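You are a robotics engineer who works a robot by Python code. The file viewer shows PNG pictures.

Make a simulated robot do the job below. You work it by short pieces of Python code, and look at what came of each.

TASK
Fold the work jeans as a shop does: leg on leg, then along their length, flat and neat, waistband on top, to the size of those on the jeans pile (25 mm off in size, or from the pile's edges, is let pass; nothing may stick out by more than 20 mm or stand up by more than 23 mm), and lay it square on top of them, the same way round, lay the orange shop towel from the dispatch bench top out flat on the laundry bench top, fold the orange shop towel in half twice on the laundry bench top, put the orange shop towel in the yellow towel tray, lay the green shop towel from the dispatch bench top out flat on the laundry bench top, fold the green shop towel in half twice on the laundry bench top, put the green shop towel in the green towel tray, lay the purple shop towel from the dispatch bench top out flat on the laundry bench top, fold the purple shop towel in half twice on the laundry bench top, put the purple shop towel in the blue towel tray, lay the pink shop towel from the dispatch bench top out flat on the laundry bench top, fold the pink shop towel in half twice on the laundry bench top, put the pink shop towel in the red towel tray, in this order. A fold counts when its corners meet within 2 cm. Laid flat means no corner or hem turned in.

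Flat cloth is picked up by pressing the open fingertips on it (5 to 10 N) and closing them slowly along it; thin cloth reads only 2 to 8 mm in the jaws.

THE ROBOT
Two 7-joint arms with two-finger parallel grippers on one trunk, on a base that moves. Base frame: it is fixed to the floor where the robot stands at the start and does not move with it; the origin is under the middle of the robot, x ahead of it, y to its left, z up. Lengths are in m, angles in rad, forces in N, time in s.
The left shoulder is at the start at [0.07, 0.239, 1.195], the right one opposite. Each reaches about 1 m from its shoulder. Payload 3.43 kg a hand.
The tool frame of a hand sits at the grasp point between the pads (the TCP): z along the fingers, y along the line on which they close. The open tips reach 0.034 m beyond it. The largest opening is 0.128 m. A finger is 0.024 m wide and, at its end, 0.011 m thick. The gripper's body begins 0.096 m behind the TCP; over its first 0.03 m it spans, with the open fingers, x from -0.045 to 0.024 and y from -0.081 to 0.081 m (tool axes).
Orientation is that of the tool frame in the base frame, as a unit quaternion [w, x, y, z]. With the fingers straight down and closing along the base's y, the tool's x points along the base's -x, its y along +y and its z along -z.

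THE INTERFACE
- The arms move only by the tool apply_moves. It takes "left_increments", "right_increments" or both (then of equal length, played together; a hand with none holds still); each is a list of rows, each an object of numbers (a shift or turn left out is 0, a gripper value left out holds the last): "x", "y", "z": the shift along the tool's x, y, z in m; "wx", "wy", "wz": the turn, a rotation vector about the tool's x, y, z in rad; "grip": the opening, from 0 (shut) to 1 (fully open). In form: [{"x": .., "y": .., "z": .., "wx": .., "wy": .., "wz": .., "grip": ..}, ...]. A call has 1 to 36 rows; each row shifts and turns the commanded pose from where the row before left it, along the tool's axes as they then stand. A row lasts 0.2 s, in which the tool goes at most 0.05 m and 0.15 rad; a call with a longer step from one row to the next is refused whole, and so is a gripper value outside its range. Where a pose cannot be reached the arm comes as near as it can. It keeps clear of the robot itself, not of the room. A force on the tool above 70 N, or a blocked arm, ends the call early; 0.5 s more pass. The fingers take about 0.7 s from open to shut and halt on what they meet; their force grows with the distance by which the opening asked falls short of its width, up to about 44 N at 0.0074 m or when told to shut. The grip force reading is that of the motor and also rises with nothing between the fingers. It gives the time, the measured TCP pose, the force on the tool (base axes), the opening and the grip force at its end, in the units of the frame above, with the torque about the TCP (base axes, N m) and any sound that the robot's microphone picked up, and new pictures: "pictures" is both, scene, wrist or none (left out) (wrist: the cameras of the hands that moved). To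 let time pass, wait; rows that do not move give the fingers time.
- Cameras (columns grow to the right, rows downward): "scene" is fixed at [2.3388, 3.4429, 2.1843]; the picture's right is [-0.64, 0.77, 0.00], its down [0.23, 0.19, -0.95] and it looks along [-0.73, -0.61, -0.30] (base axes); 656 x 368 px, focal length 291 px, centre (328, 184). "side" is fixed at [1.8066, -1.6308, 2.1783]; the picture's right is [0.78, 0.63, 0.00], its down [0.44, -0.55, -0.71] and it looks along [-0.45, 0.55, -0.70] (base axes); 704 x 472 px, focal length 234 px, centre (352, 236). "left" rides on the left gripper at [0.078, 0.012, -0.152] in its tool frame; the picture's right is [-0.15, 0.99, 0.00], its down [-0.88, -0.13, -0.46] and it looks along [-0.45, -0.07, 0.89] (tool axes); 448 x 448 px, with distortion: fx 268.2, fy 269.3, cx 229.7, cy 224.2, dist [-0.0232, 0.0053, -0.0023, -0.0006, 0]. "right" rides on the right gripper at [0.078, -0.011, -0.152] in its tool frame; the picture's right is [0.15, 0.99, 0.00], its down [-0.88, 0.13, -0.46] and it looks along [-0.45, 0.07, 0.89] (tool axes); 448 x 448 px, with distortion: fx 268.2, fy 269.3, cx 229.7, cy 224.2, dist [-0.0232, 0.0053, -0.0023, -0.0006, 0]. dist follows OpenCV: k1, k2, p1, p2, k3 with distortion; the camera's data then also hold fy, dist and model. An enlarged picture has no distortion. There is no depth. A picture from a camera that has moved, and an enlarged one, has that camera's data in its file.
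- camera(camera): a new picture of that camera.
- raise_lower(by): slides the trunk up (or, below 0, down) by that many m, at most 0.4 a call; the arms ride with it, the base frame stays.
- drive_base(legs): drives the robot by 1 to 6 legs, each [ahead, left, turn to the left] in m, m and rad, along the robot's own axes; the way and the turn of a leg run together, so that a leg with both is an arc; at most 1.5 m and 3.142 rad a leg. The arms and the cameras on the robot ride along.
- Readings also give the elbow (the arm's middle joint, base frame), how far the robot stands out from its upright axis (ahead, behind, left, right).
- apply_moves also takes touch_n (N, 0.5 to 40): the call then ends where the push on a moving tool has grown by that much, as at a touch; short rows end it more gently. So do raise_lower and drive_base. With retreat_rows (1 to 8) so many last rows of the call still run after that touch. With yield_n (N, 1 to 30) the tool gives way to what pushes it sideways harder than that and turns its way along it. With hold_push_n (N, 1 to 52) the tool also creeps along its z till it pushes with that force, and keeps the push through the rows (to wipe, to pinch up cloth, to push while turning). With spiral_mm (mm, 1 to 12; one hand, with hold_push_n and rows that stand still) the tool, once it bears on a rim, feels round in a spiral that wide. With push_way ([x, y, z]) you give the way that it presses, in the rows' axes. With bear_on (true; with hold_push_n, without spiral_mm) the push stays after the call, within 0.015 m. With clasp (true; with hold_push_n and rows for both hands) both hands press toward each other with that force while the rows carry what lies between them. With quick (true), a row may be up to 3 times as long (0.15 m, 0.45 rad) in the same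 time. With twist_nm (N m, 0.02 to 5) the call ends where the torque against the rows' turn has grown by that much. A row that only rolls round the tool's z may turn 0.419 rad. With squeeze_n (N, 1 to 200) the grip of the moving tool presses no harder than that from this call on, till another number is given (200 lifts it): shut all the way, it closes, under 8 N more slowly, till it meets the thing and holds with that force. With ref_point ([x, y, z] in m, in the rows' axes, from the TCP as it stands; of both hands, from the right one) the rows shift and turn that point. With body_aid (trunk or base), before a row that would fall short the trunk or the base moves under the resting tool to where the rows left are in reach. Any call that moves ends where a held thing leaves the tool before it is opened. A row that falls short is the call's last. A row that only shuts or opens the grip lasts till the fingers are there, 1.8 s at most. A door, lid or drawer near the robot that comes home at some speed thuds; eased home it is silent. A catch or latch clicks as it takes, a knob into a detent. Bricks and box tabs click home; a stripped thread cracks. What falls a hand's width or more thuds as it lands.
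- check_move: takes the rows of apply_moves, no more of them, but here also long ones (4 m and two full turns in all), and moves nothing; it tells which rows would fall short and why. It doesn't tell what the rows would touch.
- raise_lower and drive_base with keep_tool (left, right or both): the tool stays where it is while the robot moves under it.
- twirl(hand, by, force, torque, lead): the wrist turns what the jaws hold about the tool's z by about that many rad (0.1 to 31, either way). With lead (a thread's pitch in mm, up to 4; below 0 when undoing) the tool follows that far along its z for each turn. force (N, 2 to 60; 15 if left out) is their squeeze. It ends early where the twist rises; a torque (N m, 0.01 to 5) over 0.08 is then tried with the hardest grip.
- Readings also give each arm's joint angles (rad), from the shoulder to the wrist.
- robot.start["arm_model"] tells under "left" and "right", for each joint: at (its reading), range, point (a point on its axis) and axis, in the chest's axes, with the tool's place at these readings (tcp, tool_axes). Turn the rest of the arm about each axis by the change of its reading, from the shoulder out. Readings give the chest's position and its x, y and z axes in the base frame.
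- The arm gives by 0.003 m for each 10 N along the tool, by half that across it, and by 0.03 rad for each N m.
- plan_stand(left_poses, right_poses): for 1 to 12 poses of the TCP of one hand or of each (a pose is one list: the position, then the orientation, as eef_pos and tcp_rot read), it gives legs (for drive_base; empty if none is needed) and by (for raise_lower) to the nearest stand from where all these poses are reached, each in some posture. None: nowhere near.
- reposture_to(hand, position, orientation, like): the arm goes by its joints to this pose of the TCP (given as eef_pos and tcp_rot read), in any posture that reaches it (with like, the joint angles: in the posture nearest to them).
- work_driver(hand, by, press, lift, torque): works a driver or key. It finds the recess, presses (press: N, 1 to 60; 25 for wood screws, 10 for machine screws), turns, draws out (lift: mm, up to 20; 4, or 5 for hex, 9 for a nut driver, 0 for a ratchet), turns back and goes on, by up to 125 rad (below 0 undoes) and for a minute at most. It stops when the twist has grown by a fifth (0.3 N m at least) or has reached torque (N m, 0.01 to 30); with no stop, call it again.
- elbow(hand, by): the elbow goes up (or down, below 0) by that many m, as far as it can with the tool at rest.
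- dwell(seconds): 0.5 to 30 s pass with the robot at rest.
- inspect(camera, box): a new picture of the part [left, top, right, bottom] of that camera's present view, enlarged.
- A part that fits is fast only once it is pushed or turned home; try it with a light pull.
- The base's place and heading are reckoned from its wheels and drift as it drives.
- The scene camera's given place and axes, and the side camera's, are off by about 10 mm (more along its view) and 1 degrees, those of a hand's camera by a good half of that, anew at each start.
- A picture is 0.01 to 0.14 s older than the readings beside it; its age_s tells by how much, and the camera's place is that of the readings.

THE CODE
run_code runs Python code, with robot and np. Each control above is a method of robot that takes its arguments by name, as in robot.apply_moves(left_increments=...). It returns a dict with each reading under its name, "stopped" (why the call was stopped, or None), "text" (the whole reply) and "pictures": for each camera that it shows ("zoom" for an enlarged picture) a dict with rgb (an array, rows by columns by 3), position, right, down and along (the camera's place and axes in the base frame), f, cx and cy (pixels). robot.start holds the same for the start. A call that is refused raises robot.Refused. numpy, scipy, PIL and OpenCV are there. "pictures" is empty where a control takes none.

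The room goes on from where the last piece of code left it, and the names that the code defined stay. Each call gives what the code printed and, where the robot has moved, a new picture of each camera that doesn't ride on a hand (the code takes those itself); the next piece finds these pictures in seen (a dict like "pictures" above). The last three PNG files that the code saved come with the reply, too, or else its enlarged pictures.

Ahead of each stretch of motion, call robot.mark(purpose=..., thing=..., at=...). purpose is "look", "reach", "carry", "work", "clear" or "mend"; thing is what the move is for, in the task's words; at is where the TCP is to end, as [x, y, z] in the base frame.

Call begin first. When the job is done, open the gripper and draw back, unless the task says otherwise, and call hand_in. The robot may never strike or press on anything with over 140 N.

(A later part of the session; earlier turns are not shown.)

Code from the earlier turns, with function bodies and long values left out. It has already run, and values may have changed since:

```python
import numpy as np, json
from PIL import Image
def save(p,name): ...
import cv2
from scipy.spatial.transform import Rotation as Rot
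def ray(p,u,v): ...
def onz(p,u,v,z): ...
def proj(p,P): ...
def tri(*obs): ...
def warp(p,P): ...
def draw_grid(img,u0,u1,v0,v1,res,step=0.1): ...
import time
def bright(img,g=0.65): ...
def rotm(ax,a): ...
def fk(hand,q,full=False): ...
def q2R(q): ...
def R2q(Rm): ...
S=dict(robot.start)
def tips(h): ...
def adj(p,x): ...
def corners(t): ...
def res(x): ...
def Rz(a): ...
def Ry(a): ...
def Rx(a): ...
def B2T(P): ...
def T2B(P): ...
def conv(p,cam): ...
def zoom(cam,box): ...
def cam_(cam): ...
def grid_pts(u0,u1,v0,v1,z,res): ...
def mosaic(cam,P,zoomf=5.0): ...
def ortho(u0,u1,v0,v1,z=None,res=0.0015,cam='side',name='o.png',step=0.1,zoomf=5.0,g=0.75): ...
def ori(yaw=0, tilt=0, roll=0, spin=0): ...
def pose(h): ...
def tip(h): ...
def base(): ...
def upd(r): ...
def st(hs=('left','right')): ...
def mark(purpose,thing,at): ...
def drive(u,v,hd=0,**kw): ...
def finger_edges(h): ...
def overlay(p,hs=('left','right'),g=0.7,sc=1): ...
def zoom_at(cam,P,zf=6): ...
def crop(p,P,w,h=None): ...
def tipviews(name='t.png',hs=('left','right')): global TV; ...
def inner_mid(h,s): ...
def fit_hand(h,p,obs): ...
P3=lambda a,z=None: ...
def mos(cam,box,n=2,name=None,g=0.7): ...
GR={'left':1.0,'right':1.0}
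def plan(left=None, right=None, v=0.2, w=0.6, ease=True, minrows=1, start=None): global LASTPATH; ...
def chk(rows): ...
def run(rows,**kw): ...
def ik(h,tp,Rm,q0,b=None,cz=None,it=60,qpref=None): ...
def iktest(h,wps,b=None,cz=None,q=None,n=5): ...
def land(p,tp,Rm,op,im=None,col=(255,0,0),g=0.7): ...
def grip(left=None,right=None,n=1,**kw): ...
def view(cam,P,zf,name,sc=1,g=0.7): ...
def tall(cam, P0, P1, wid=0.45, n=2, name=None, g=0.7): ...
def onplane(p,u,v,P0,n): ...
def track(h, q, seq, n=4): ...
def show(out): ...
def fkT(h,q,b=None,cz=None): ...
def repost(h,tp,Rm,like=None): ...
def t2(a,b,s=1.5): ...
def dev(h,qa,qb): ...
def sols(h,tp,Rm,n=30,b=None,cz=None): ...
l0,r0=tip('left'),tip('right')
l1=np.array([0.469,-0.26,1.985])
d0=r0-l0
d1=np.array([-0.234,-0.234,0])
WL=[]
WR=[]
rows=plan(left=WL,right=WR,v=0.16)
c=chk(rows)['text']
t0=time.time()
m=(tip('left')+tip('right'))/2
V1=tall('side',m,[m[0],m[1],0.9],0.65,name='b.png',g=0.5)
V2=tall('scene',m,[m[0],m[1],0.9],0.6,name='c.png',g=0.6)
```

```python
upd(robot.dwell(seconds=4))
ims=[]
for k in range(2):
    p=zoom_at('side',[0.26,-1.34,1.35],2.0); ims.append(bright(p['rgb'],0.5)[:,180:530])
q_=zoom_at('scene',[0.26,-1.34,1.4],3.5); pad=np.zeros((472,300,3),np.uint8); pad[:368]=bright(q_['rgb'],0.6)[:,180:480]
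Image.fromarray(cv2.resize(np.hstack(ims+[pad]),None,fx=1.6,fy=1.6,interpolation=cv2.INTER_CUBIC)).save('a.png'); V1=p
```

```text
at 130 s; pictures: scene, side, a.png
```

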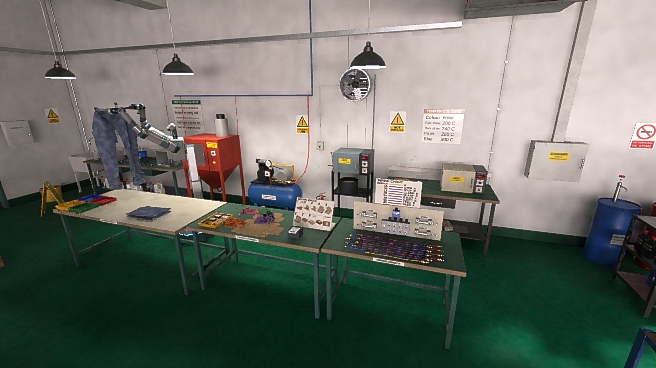

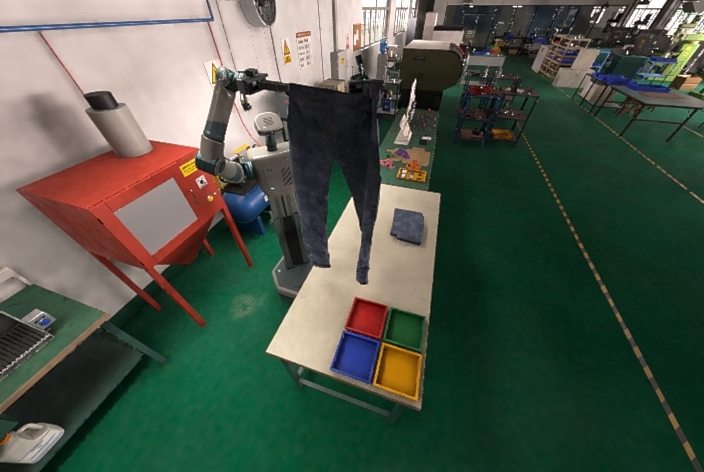

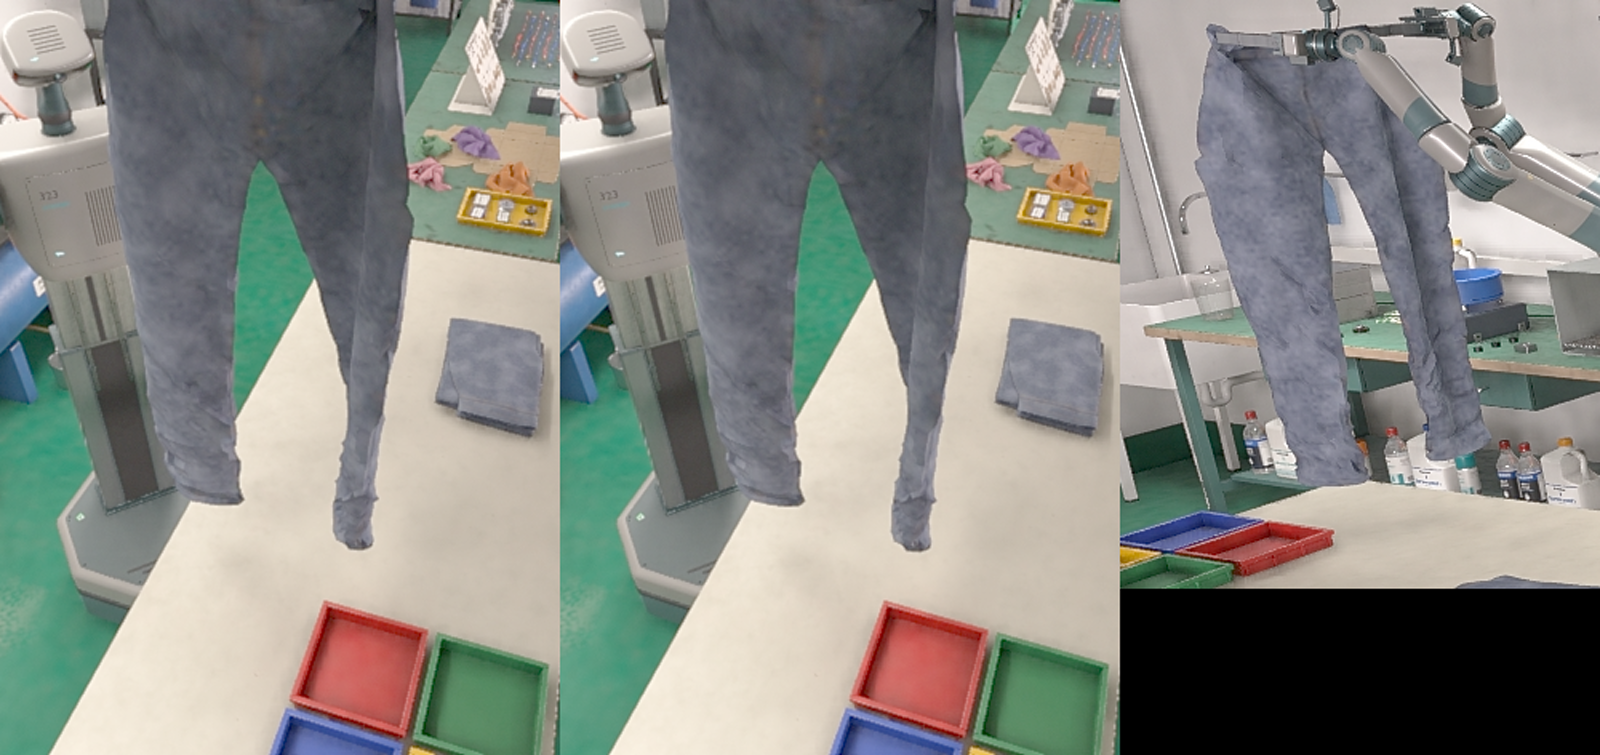

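```python
b1=base()
WL=[([0.435,-1.33,1.885],ori(-22,72,0,-179))]; WR=[([0.122,-1.33,1.885],ori(0,58))]
show(track('left',S['left_joint angles'],[(tip('left'),pose('left')[1],b1,1.454),WL[0]+(b1,1.454)]))
show(track('right',S['right_joint angles'],[(tip('right'),pose('right')[1],b1,1.454),WR[0]+(b1,1.454)]))
rows=plan(left=WL,right=WR,v=0.08,w=0.3); c=chk(rows)['text']; print(c)
def legs_view(zc=1.3):
    m=(tip('left')+tip('right'))/2
    p=zoom_at('side',[m[0],m[1],zc],1.7); q_=zoom_at('scene',[m[0],m[1],zc+0.05],3.3); pad=np.zeros((472,300,3),np.uint8); pad[:368]=bright(q_['rgb'],0.6)[:,180:480]
    Image.fromarray(cv2.resize(np.hstack([bright(p['rgb'],0.5)[:,180:530],pad]),None,fx=1.6,fy=1.6,interpolation=cv2.INTER_CUBIC)).save('a.png')
if c.startswith('every'):
    mark('work','work jeans',WL[0][0]); r=run(rows); st(); legs_view()
```

```text
[ 2.21  0.54 -1.15  0.94 -1.88  0.86  0.22] err 0.000 0.00 margin 0.76 elb [ 0.22 -0.91  1.69]
   [ 2.36  0.31 -1.59  0.83 -2.13  1.42  0.78] err 0.000 0.00 margin 0.59 elb [ 0.14 -0.98  1.75]
   [ 2.12  0.22 -0.67  1.37  1.17 -1.29  0.52] err 0.000 0.00 margin 0.62 elb [-0.29 -1.46  1.7 ]
   [ 2.27  0.13 -0.87  1.03  1.53 -1.58  0.34] err 0.000 0.00 margin 0.43 elb [-0.28 -1.41  1.75]
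every row is in reach
left tip [ 0.435 -1.332  1.883] z [ 0.88 -0.36 -0.31] y [-0.38 -0.93 -0.02] F [-0.  -0.3 -3.5] open 0.0037 gf 44.5 q [2.32, 0.31, -1.44, 0.85, -2.24, 1.48, 0.75] elb [ 0.15 -0.98  1.74]
right tip [ 0.122 -1.33   1.886] z [ 0.85  0.   -0.53] y [-0.  1. -0.] F [-0.7 -0.6 -3.6] open 0.003 gf 43.5 q [2.23, 0.1, -0.74, 1.06, 1.42, -1.67, 0.36] elb [-0.27 -1.41  1.73]
base [-0.351 -0.95  -0.808] chest z 1.4532 t 136.1
at 136 s; pictures: scene, side, a.png
```

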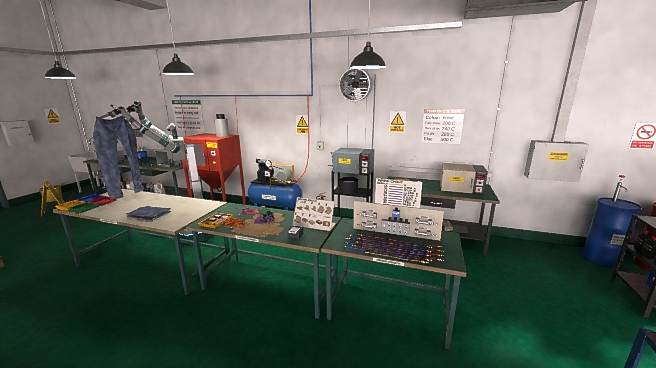

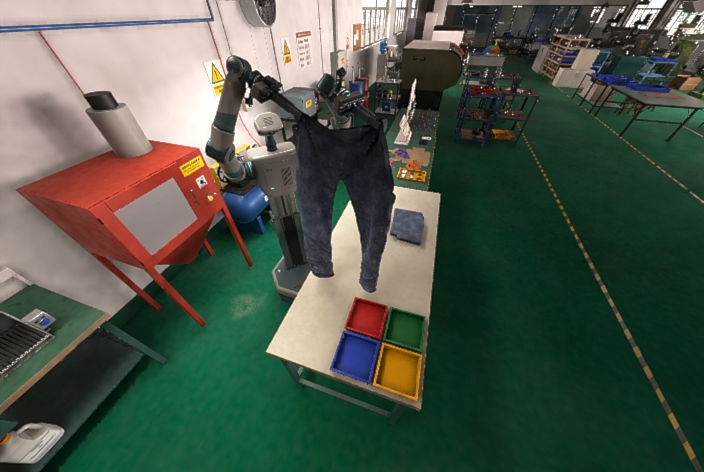

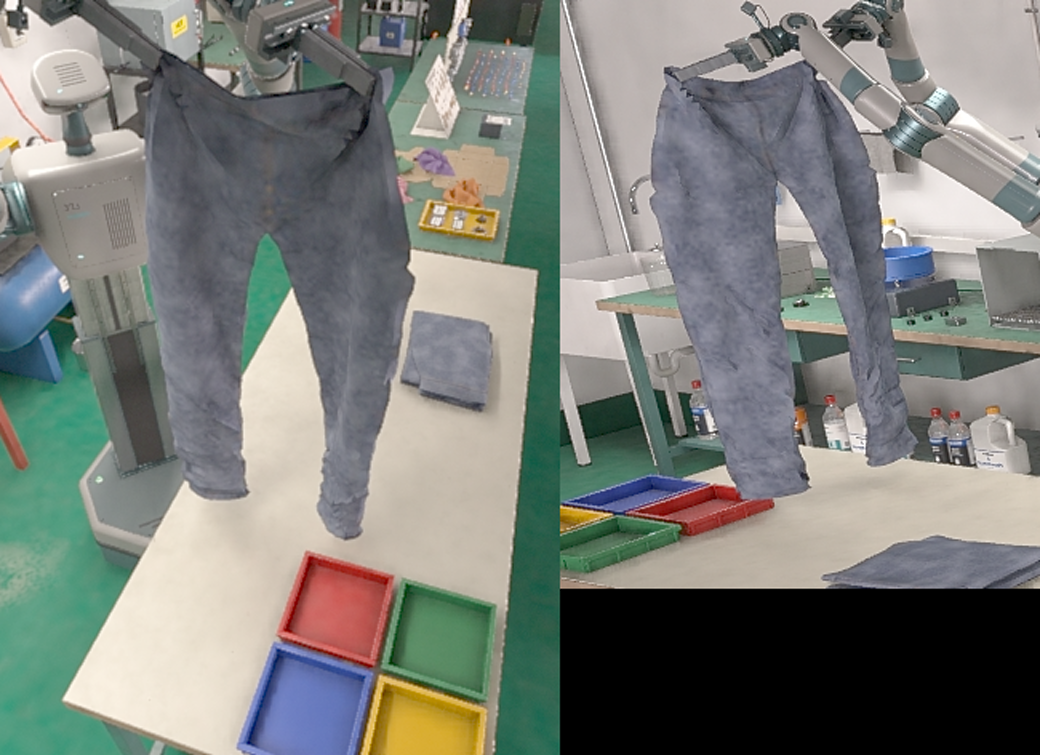

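```python
WL=[([0.443,-1.27,1.84],ori(-20,68,0,-179)),([0.447,-1.04,1.60],ori(-10,50,0,-179))]; WR=[([0.12,-1.27,1.84],ori(0,54)),([0.118,-1.04,1.60],ori(0,35))]
rows=plan(left=WL,right=WR,v=0.17,w=0.4); c=chk(rows)['text']; print(c)
if c.startswith('every'):
    mark('work','work jeans',WL[-1][0]); r=run(rows); st(); legs_view(1.1)
```

```text
every row is in reach
left tip [ 0.443 -1.038  1.603] z [ 0.76 -0.14 -0.64] y [-0.19 -0.98 -0.01] F [-0.7 -0.2 -3.2] open 0.0035 gf 43.9 q [2.26, 1.08, -1.52, 1.87, -1.96, 1.88, 1.16] elb [ 0.26 -0.71  1.6 ]
right tip [ 0.12  -1.041  1.599] z [ 0.58 -0.   -0.82] y [ 0.  1. -0.] F [ 0.9  0.1 -2.1] open 0.003 gf 44.1 q [2.17, -0.19, -1.04, 1.61, 1.62, -1.66, 1.15] elb [-0.16 -1.33  1.7 ]
base [-0.351 -0.95  -0.808] chest z 1.4531 t 142.5
at 143 s; pictures: scene, side, a.png
```

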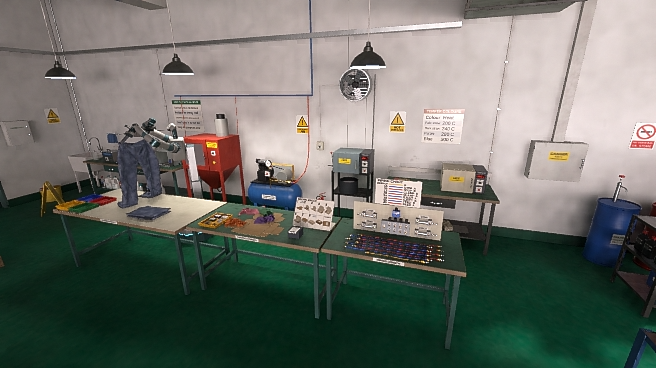

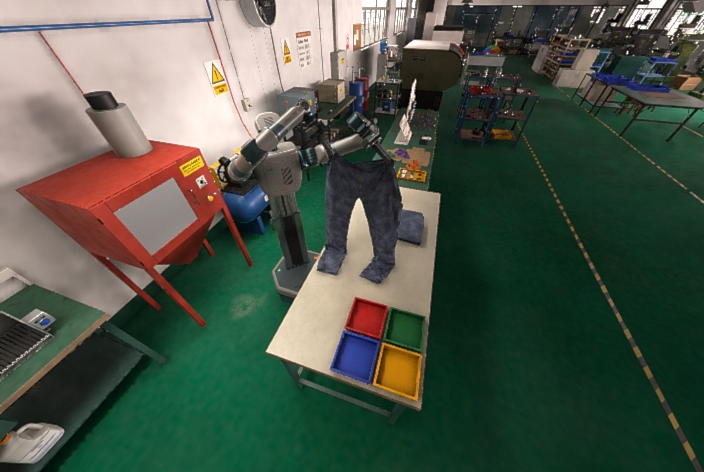

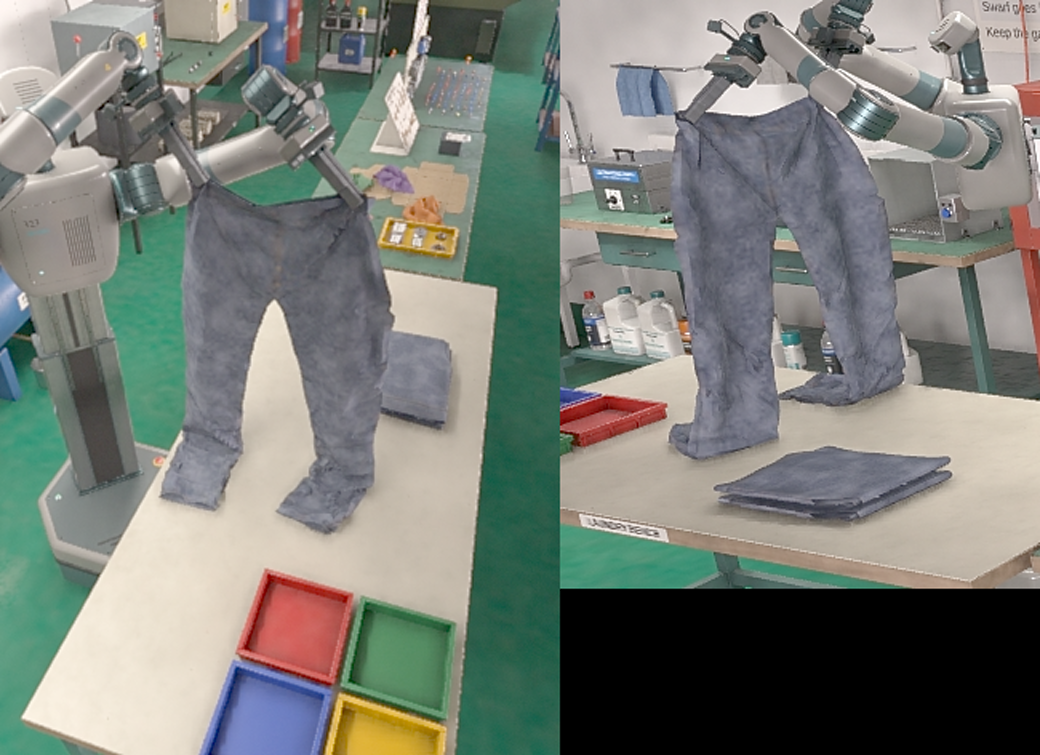

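```python
mark('work','work jeans',[0.45,-0.57,1.38]); t0=time.time()
r=drive(-0.345,-0.75,-46); 
if not r['stopped']: r=upd(robot.raise_lower(by=-0.22))
if not r['stopped']: r=drive(-0.345,-0.50,-46)
print(time.time()-t0); st()
p=zoom_at('side',[0.28,-0.8,1.0],2.3); q_=zoom_at('scene',[0.28,-0.8,1.05],4.5); pad=np.zeros((472,450,3),np.uint8); pad[:368]=bright(q_['rgb'],0.6)[:,100:550]
Image.fromarray(cv2.resize(np.hstack([bright(p['rgb'],0.5)[:,150:550],pad]),None,fx=1.6,fy=1.6,interpolation=cv2.INTER_CUBIC)).save('a.png')
```

```text
85.19290137290955
left tip [ 0.451 -0.588  1.384] z [ 0.76 -0.14 -0.63] y [-0.19 -0.98 -0.01] F [ 0.  -0.2 -2.2] open 0.0035 gf 43.4 q [2.25, 1.08, -1.52, 1.87, -1.97, 1.87, 1.16] elb [ 0.26 -0.26  1.38]
right tip [ 0.126 -0.59   1.379] z [ 0.58 -0.   -0.82] y [0.01 1.   0.  ] F [ 0.8 -0.4 -2.2] open 0.003 gf 44.0 q [2.17, -0.19, -1.04, 1.61, 1.61, -1.65, 1.15] elb [-0.16 -0.88  1.48]
base [-0.339 -0.499 -0.807] chest z 1.2334 t 151.7
at 152 s; pictures: scene, side, a.png
```

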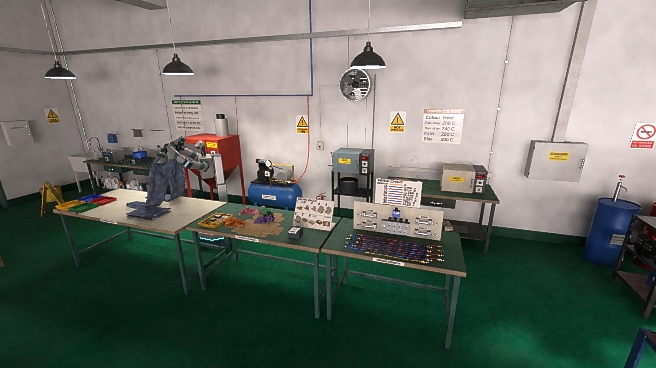

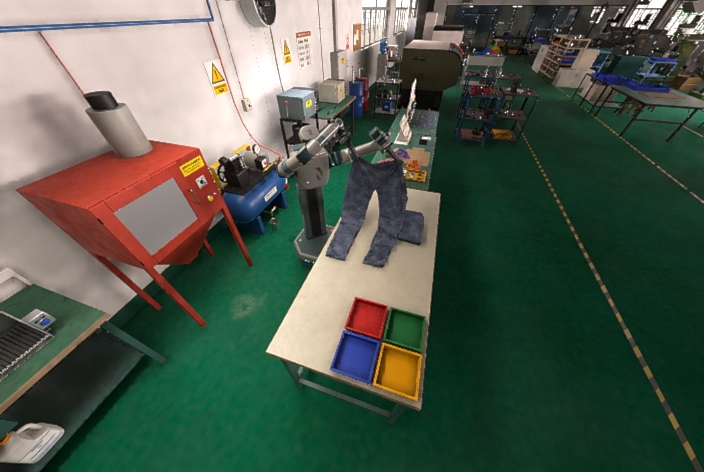

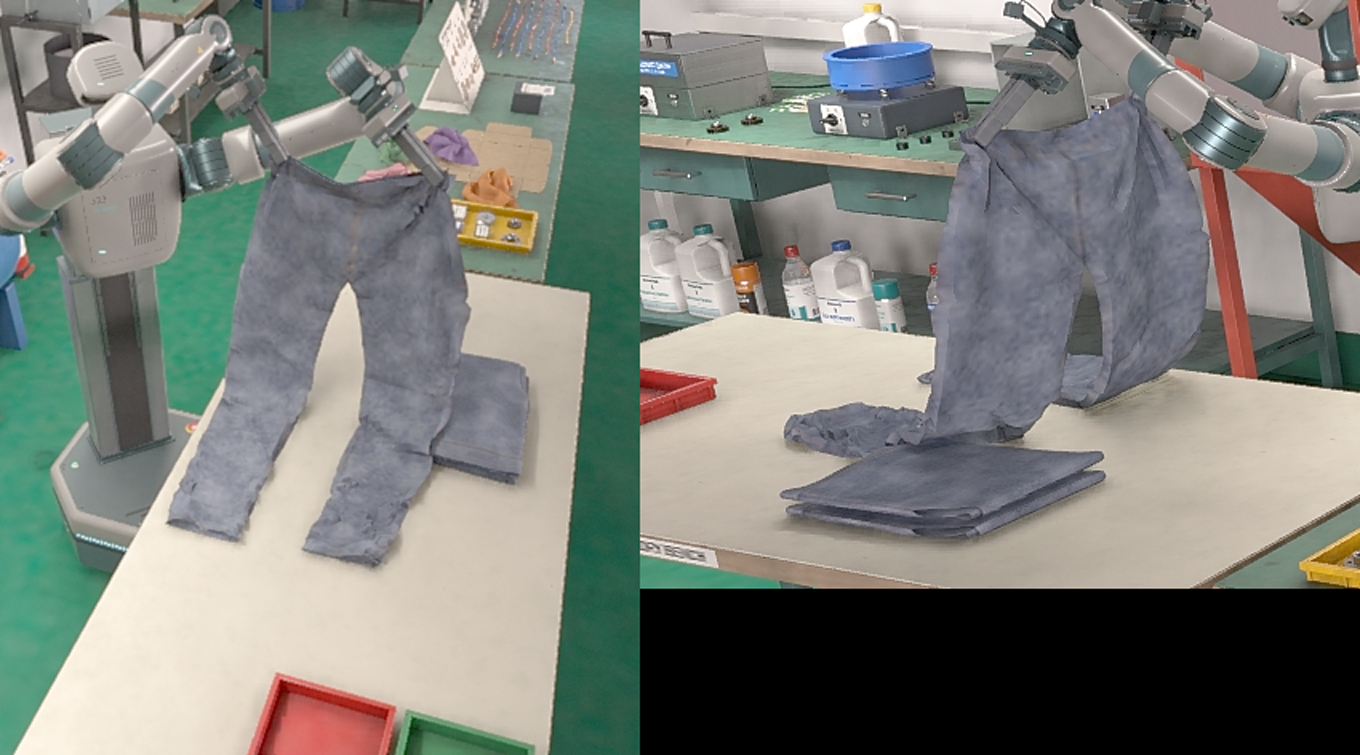

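```python
mark('work','work jeans',[0.46,-0.28,1.13]); t0=time.time()
rows=plan(left=[([0.462,-0.55,1.15],ori(-5,38,0,-179))],right=[([0.12,-0.55,1.15],ori(0,15))],v=0.17,w=0.4); c=chk(rows)['text']; print(c)
if c.startswith('every'):
    r=run(rows); st()
    if not r['stopped']: r=drive(-0.342,-0.235,-46); st()
    p=zoom_at('side',[0.28,-0.6,0.9],2.6); q_=zoom_at('scene',[0.28,-0.5,1.0],4.5); pad=np.zeros((472,450,3),np.uint8); pad[:368]=bright(q_['rgb'],0.6)[:,100:550]
    Image.fromarray(cv2.resize(np.hstack([bright(p['rgb'],0.5)[:,150:550],pad]),None,fx=1.6,fy=1.6,interpolation=cv2.INTER_CUBIC)).save('a.png')
    ortho(-0.1,0.75,-1.3,0.0,res=0.0013,name='b.png',zoomf=4,g=0.6)
```

```text
every row is in reach
left tip [ 0.459 -0.551  1.149] z [ 0.62 -0.06 -0.79] y [-0.1  -0.99 -0.  ] F [-2.1  0.1 -0.9] open 0.0035 gf 44.1 q [1.94, 1.28, -1.63, 2.06, -2.01, 1.7, 1.39] elb [ 0.27 -0.2   1.29]
right tip [ 0.121 -0.55   1.15 ] z [ 0.26 -0.   -0.97] y [ 0.  1. -0.] F [ 2.8 -0.1 -1.4] open 0.003 gf 43.8 q [1.88, -0.35, -1.3, 1.66, 1.62, -1.61, 1.24] elb [-0.08 -0.86  1.36]
base [-0.339 -0.499 -0.807] chest z 1.2322 t 154.5
left tip [ 0.452 -0.286  1.149] z [ 0.62 -0.06 -0.79] y [-0.09 -1.   -0.  ] F [-1.6 -1.1 -1.7] open 0.0035 gf 43.3 q [1.94, 1.29, -1.63, 2.06, -2.01, 1.7, 1.38] elb [0.26 0.06 1.29]
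right tip [ 0.115 -0.286  1.15 ] z [ 0.26 -0.   -0.96] y [-0.01  1.   -0.  ] F [ 2.4 -0.1 -1.9] open 0.003 gf 43.9 q [1.88, -0.35, -1.3, 1.66, 1.62, -1.61, 1.25] elb [-0.09 -0.6   1.36]
base [-0.35  -0.239 -0.799] chest z 1.2343 t 156.9
at 158 s; pictures: scene, side, a.png, b.png
```

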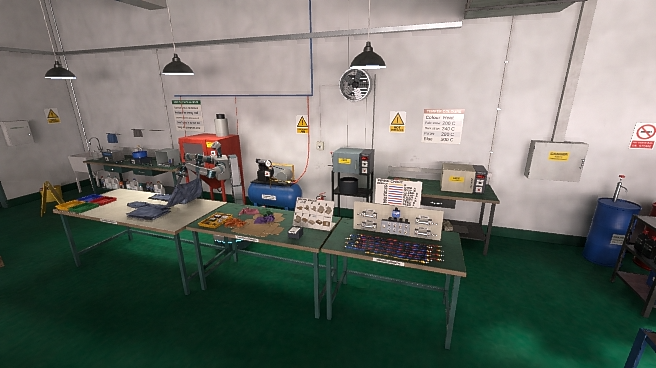

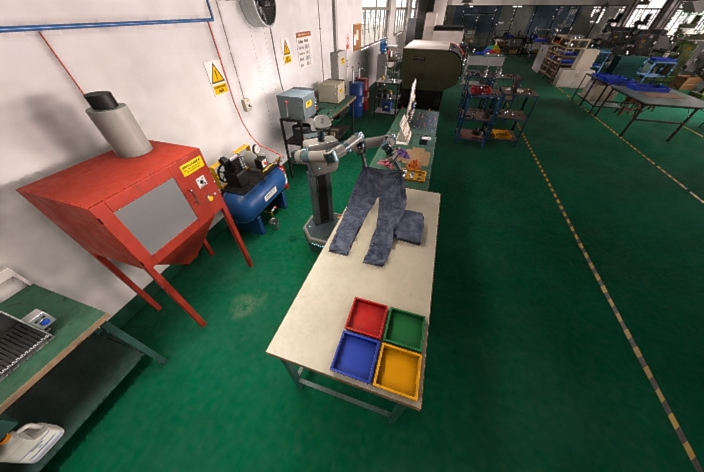

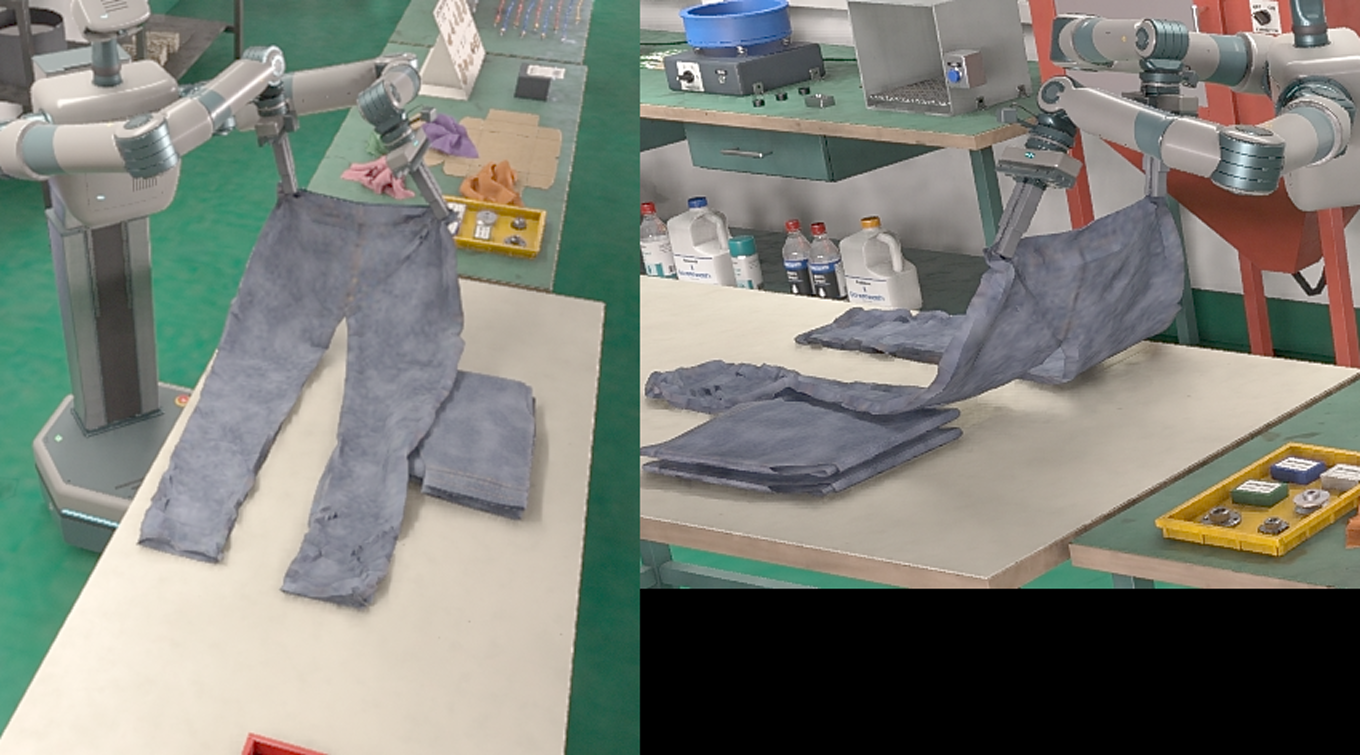

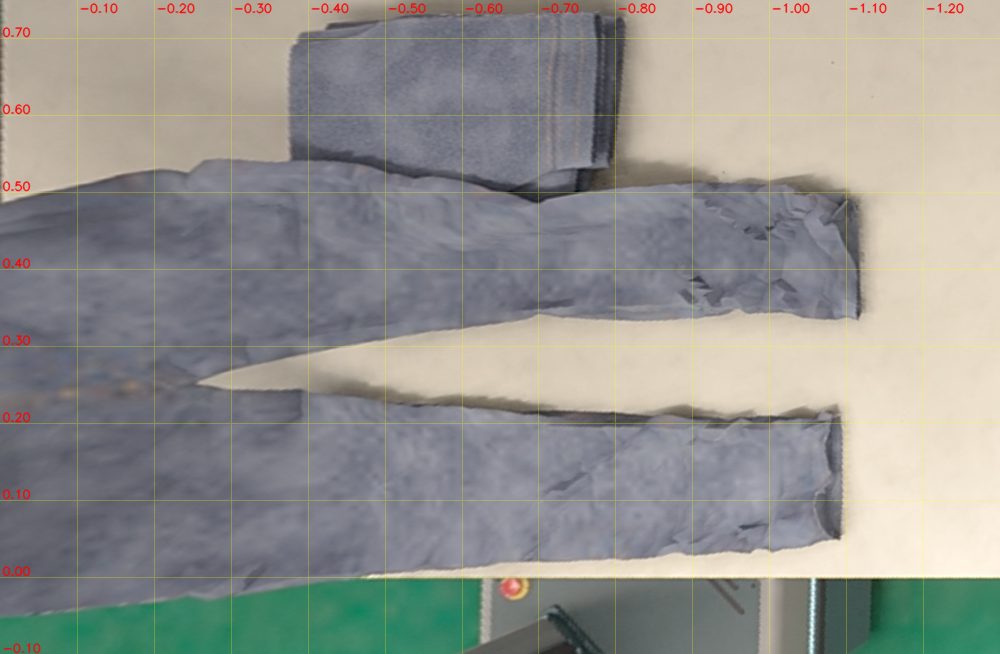

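```python
mark('work','work jeans',[0.46,-0.08,0.87]); t0=time.time()
r=run(plan(left=[([0.46,-0.265,1.01],ori(-3,30,0,-179))],right=[([0.12,-0.265,1.01],ori(0,5))],v=0.17,w=0.4))
if not r['stopped']: r=drive(-0.345,-0.075,-45.8); st()
rows=plan(left=[([0.462,-0.08,0.9],ori(0,22,-15,-179)),([0.462,-0.075,0.845],ori(0,20,-25,-179))],right=[([0.122,-0.08,0.9],ori(0,0,-10)),([0.122,-0.075,0.845],ori(0,0,-15))],v=0.12,w=0.4); print(chk(rows)['text'])
ortho(-0.1,0.75,-1.3,0.1,res=0.0013,name='b.png',zoomf=4,g=0.6);
```

```text
left tip [ 0.461 -0.109  1.054] z [ 0.54 -0.04 -0.84] y [-0.07 -1.   -0.01] F [-1.3 -1.  -1.6] open 0.0035 gf 44.4 q [1.78, 1.33, -1.68, 2.05, -2.05, 1.56, 1.43] elb [0.26 0.24 1.26]
right tip [ 0.125 -0.11   1.06 ] z [ 0.15  0.   -0.99] y [-0.  1.  0.] F [ 1.7 -0.5 -0.5] open 0.003 gf 43.8 q [1.96, -0.4, -1.59, 1.6, 1.78, -1.33, 1.2] elb [-0.08 -0.4   1.38]
base [-0.346 -0.071 -0.796] chest z 1.2337 t 161.8
right hand would fall short: row 1, 2, 3, 4, 5, 6, 7, 8, 9, 10, 11 (row 1: joint 2 at its end (1 is at the shoulder); short by 0.011 m and 0.017 rad; no clear posture reaches the last pose from here; it does with the base 0.0 m ahead and 0.2 to the left; it does with the tool turned by [0.489, 0.192, 0.0] rad about the base axes; with body_aid the robot looks for a place from which the rows are in reach)
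at 163 s; pictures: scene, side, b.png
```

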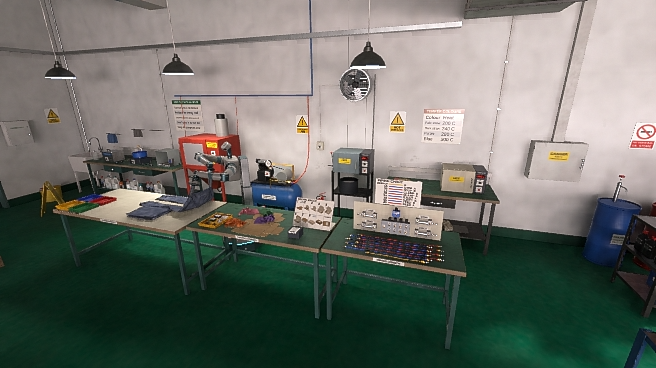

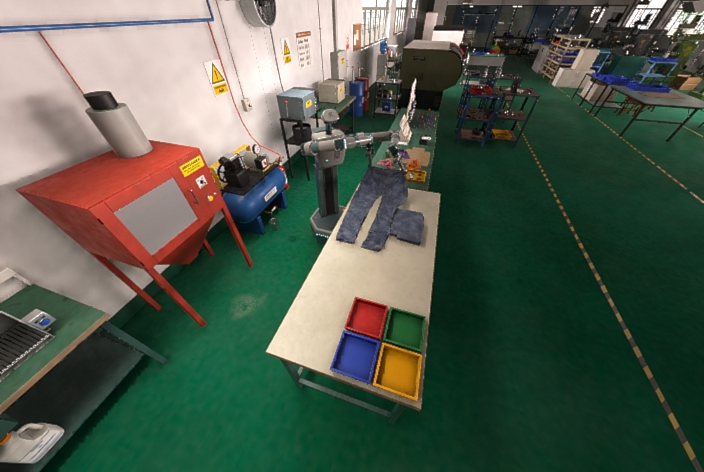

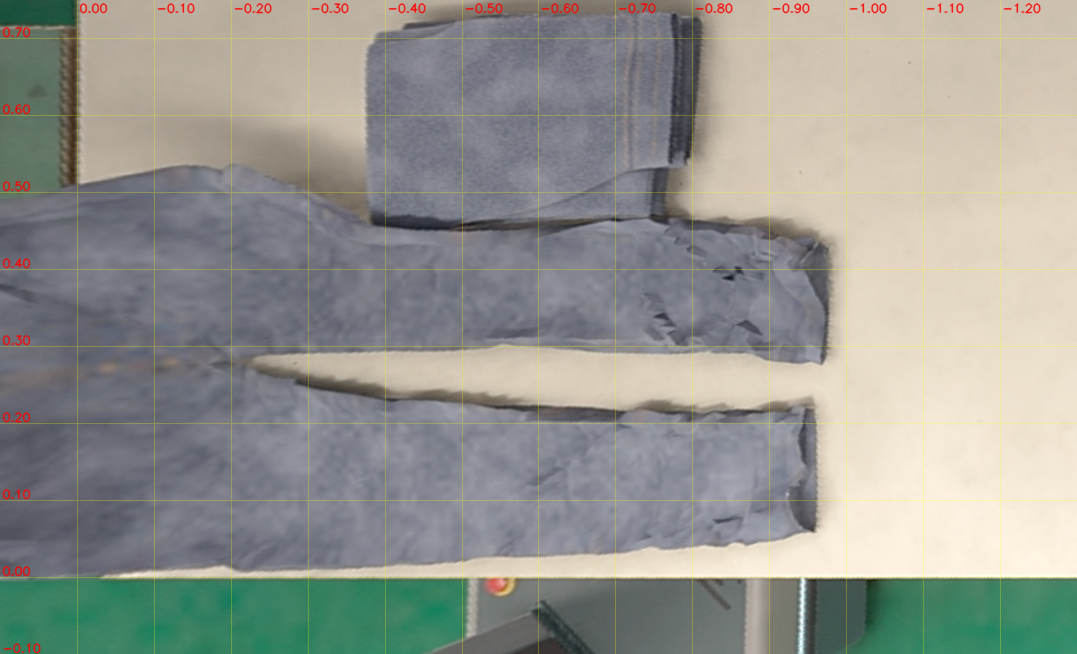

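```python
STD=set(robot.start.keys())
def run(rows,**kw):
    n=len(next(iter(rows.values()))); k=int(np.ceil(n/36)); m=int(np.ceil(n/k))
    exp={}
    for h,rs in rows.items():
        p,Rm=pose(h)
        for x in rs:
            p=p+Rm@np.array([x.get(a,0) for a in 'xyz']); Rm=Rm@Rot.from_rotvec([x.get(a,0) for a in ('wx','wy','wz')]).as_matrix()
        exp[h]=p
    for i in range(0,n,m):
        r=upd(robot.apply_moves(**{h+'_increments':rs[i:i+m] for h,rs in rows.items()},**kw))
        for h,rs in rows.items():
            for x in rs[i:i+m]:
                if 'grip' in x: GR[h]=x['grip']
        for k_,v_ in r.items():
            if k_ not in STD: print('  >>',k_,v_)
        if r.get('stopped'): break
    r['off']=max(np.linalg.norm(pose(h)[0]-exp[h]) for h in rows)
    if r['off']>0.008 and not kw: print('OFF by',{h:np.round(pose(h)[0]-exp[h],3) for h in rows})
    return r
def go(left=None,right=None,v=0.2,w=0.6,check=True,ease=True,**kw):
    rows=plan(left=left,right=right,v=v,w=w,ease=ease)
    if check:
        c=chk(rows)['text']
        if not c.startswith('every'): raise RuntimeError(c)
    r=run(rows,**kw)
    if r.get('stopped') and 'touch_n' not in kw: raise RuntimeError('stopped')
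    return r
for tl_,rl in ((40,15),(45,25),(50,30)):
    rows=plan(left=[([0.462,-0.03,0.94],ori(0,30,0,-179)),([0.462,0.03,0.845],ori(0,30,0,-179))],right=[([0.122,-0.03,0.94],ori(0,tl_*0.8,rl*0.8)),([0.122,0.03,0.845],ori(0,tl_,rl))],v=0.12,w=0.5); print(tl_,rl,chk(rows)['text'][:300])
```

```text
40 15 right hand would fall short: row 5, 7, 8, 9, 10, 11 (row 5: joint 2 at its end (1 is at the shoulder); short by 0.026 m and 0.07 rad; no clear posture reaches the last pose from here; it does with the base -0.071 m ahead and 0.071 to the left; it does with the tool turned by [0.087, 0.192, 0.157] ra
45 25 right hand would fall short: row 11, 12 (row 11: the arm would meet the robot's body; short by 0.006 m and 0.017 rad; the last pose is in reach with the trunk moved by -0.55 m; with body_aid the robot looks for a place from which the rows are in reach)
50 30 every row is in reach
at 163 s; pictures: scene, side
```

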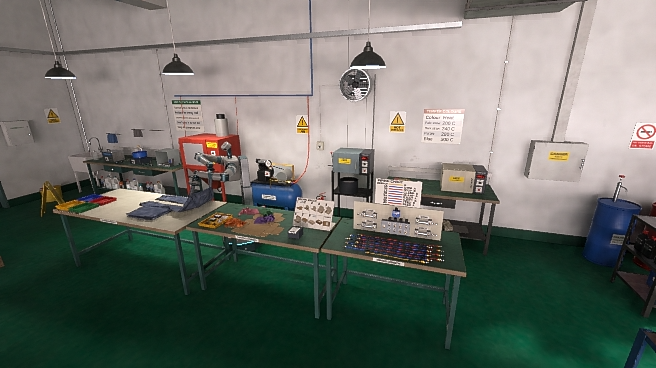

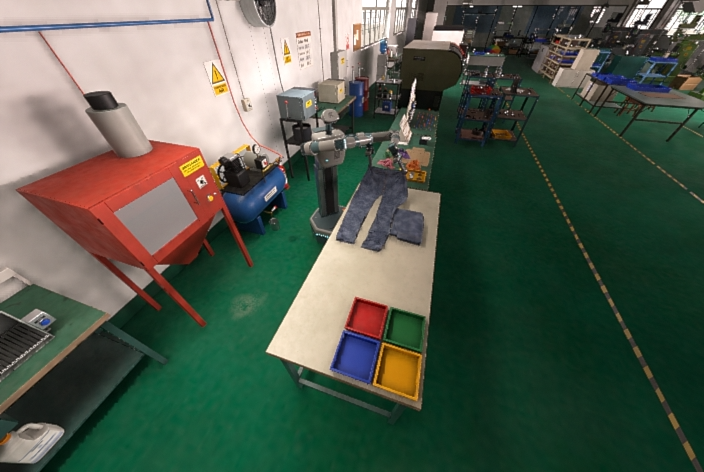

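```python
mark('work','work jeans',[0.46,0.05,0.88])
r=drive(-0.345,0.22,-45.6,keep_tool='both'); st()
rows=plan(left=[([0.462,-0.02,0.95],ori(0,25,-12,-179)),([0.462,0.045,0.85],ori(0,22,-25,-179))],right=[([0.122,-0.02,0.95],ori(0,8,-8)),([0.122,0.045,0.85],ori(0,8,-18))],v=0.12,w=0.5); print(chk(rows)['text'])
```

```text
left tip [ 0.465 -0.094  1.055] z [ 0.55 -0.03 -0.83] y [-0.06 -1.   -0.  ] F [-1.8 -0.1 -1.6] open 0.0035 gf 44.1 q [1.71, 0.65, -1.66, 1.49, -2.05, 1.56, 1.56] elb [0.29 0.26 1.28]
right tip [ 0.13  -0.101  1.06 ] z [ 0.15  0.   -0.99] y [-0.02  1.    0.  ] F [ 2.2 -0.2 -1.2] open 0.003 gf 43.8 q [1.86, 0.12, -1.68, 1.68, 1.74, -1.36, 0.74] elb [-0.18 -0.3   1.35]
base [-0.344  0.22  -0.787] chest z 1.2332 t 169.4
every row is in reach
at 169 s; pictures: scene, side
```

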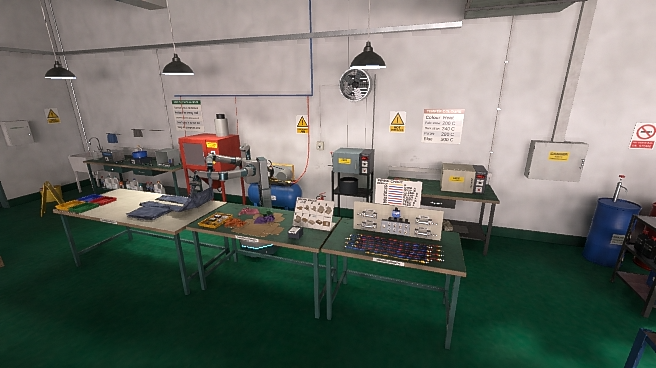

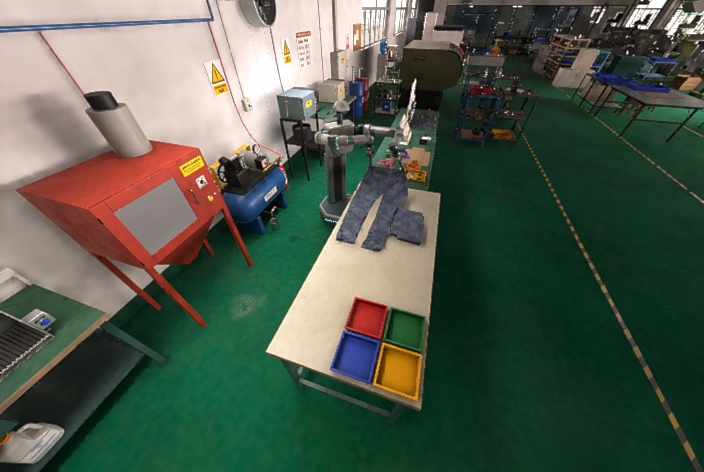

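```python
r=run(rows); st()
ortho(-0.1,0.75,-1.15,0.25,res=0.0012,name='b.png',zoomf=5,g=0.6);
view('scene',[0.3,-0.25,0.85],8,'a.png',1.5,0.6);
```

```text
>> left joints allow a turn about the tool's z of [5.061, -1.396]
  >> right joints allow a turn about the tool's z of [2.094, -4.189]
left tip [0.459 0.044 0.854] z [ 0.38 -0.4  -0.84] y [-0.02 -0.91  0.42] F [-3.7  0.5 -0.8] open 0.0035 gf 44.4 q [1.31, 1.15, -1.64, 1.79, -2.21, 0.87, 1.75] elb [0.28 0.47 1.18]
right tip [0.122 0.045 0.851] z [ 0.15 -0.31 -0.94] y [ 0.    0.95 -0.31] F [ 2.9 -0.7  0. ] open 0.003 gf 44.2 q [1.61, -0.35, -1.95, 1.66, 1.32, -1.43, 1.26] elb [-0.06 -0.15  1.23]
base [-0.344  0.22  -0.787] chest z 1.2336 t 172.5
at 173 s; pictures: scene, side, b.png, a.png
```

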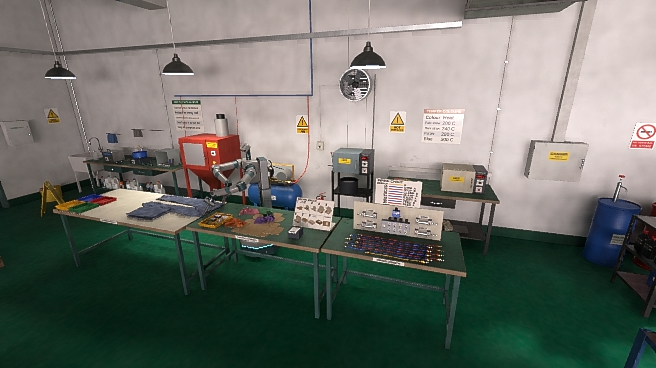

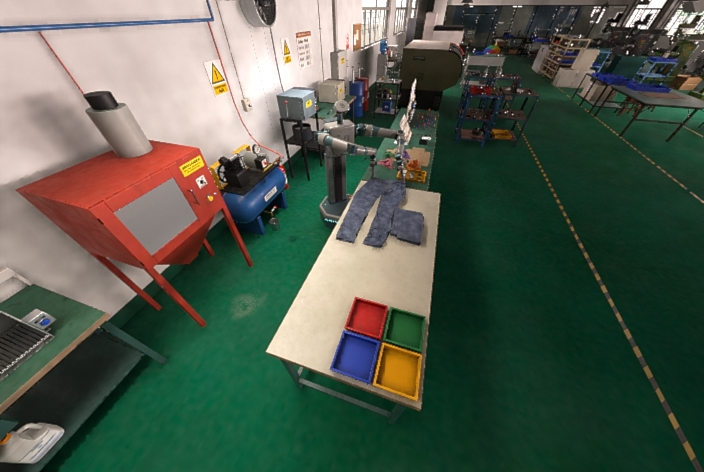

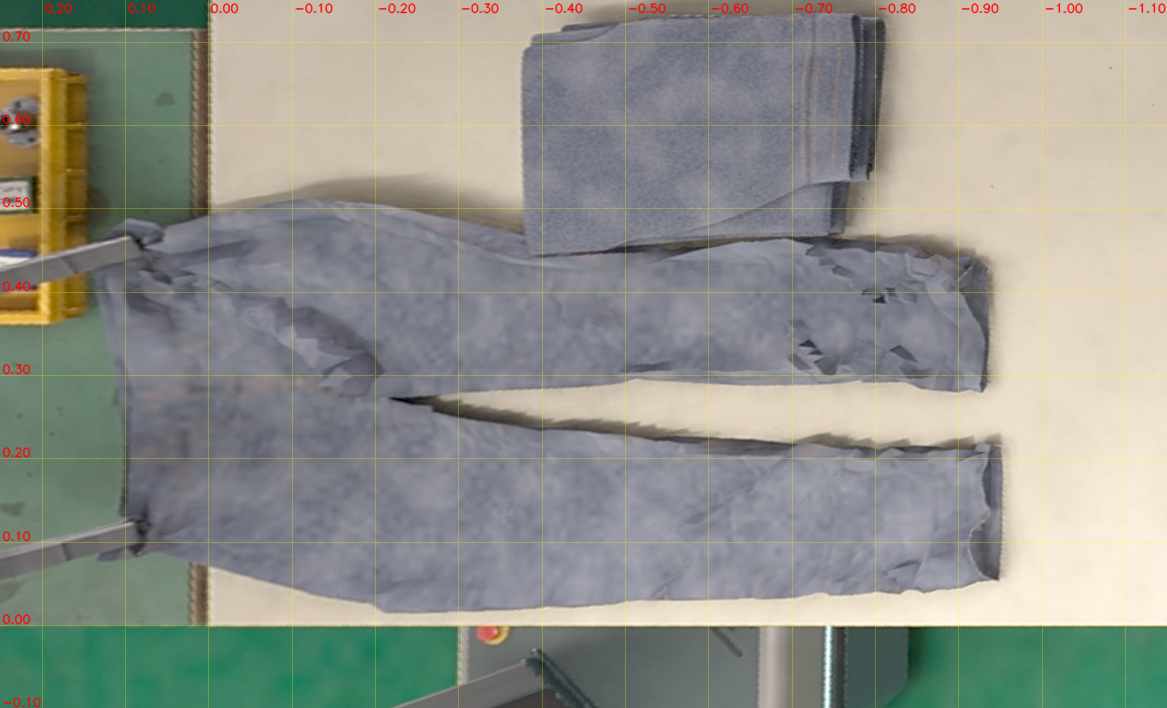

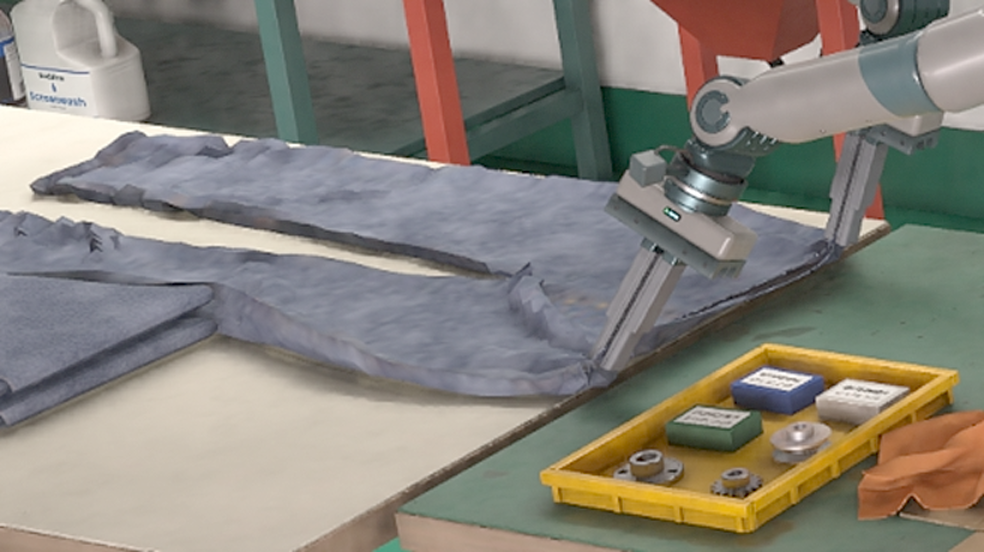

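```python
STD|={"left joints allow a turn about the tool's z of","right joints allow a turn about the tool's z of"}
mark('clear','work jeans',[0.4,0.0,1.05])
l,rr=tip('left'),tip('right')
go(left=[(l+[0,0.004,-0.006],None,0.035),(l+[0,0.025,0.04],None,0.04),([0.42,0.03,1.03],ori(-20,15,0,-179),0.06)],right=[(rr+[0,0.004,-0.006],None,0.035),(rr+[0,0.02,0.04],ori(0,12,-10),0.04),([0.1,-0.15,1.03],ori(0,5),0.06)],v=[0.03,0.1,0.2]); st()
ortho(-0.1,0.75,-1.15,0.25,res=0.0012,name='b.png',zoomf=5,g=0.6);
view('scene',[0.3,-0.25,0.85],8,'a.png',1.5,0.6);
```

```text
left tip [0.425 0.027 1.025] z [ 0.24 -0.09 -0.97] y [-0.36 -0.93 -0.01] F [-1.  -0.3  0.3] open 0.0598 gf 0.1 q [1.7, 0.96, -1.6, 1.68, -1.73, 1.53, 1.13] elb [0.3  0.38 1.27]
right tip [ 0.101 -0.153  1.029] z [ 0.08  0.   -1.  ] y [-0.  1.  0.] F [-0.1  0.8  0.3] open 0.0594 gf 0.0 q [1.74, 0.21, -1.61, 1.68, 1.68, -1.49, 0.68] elb [-0.21 -0.34  1.3 ]
base [-0.344  0.22  -0.787] chest z 1.2336 t 177.0
at 177 s; pictures: scene, side, b.png, a.png
```

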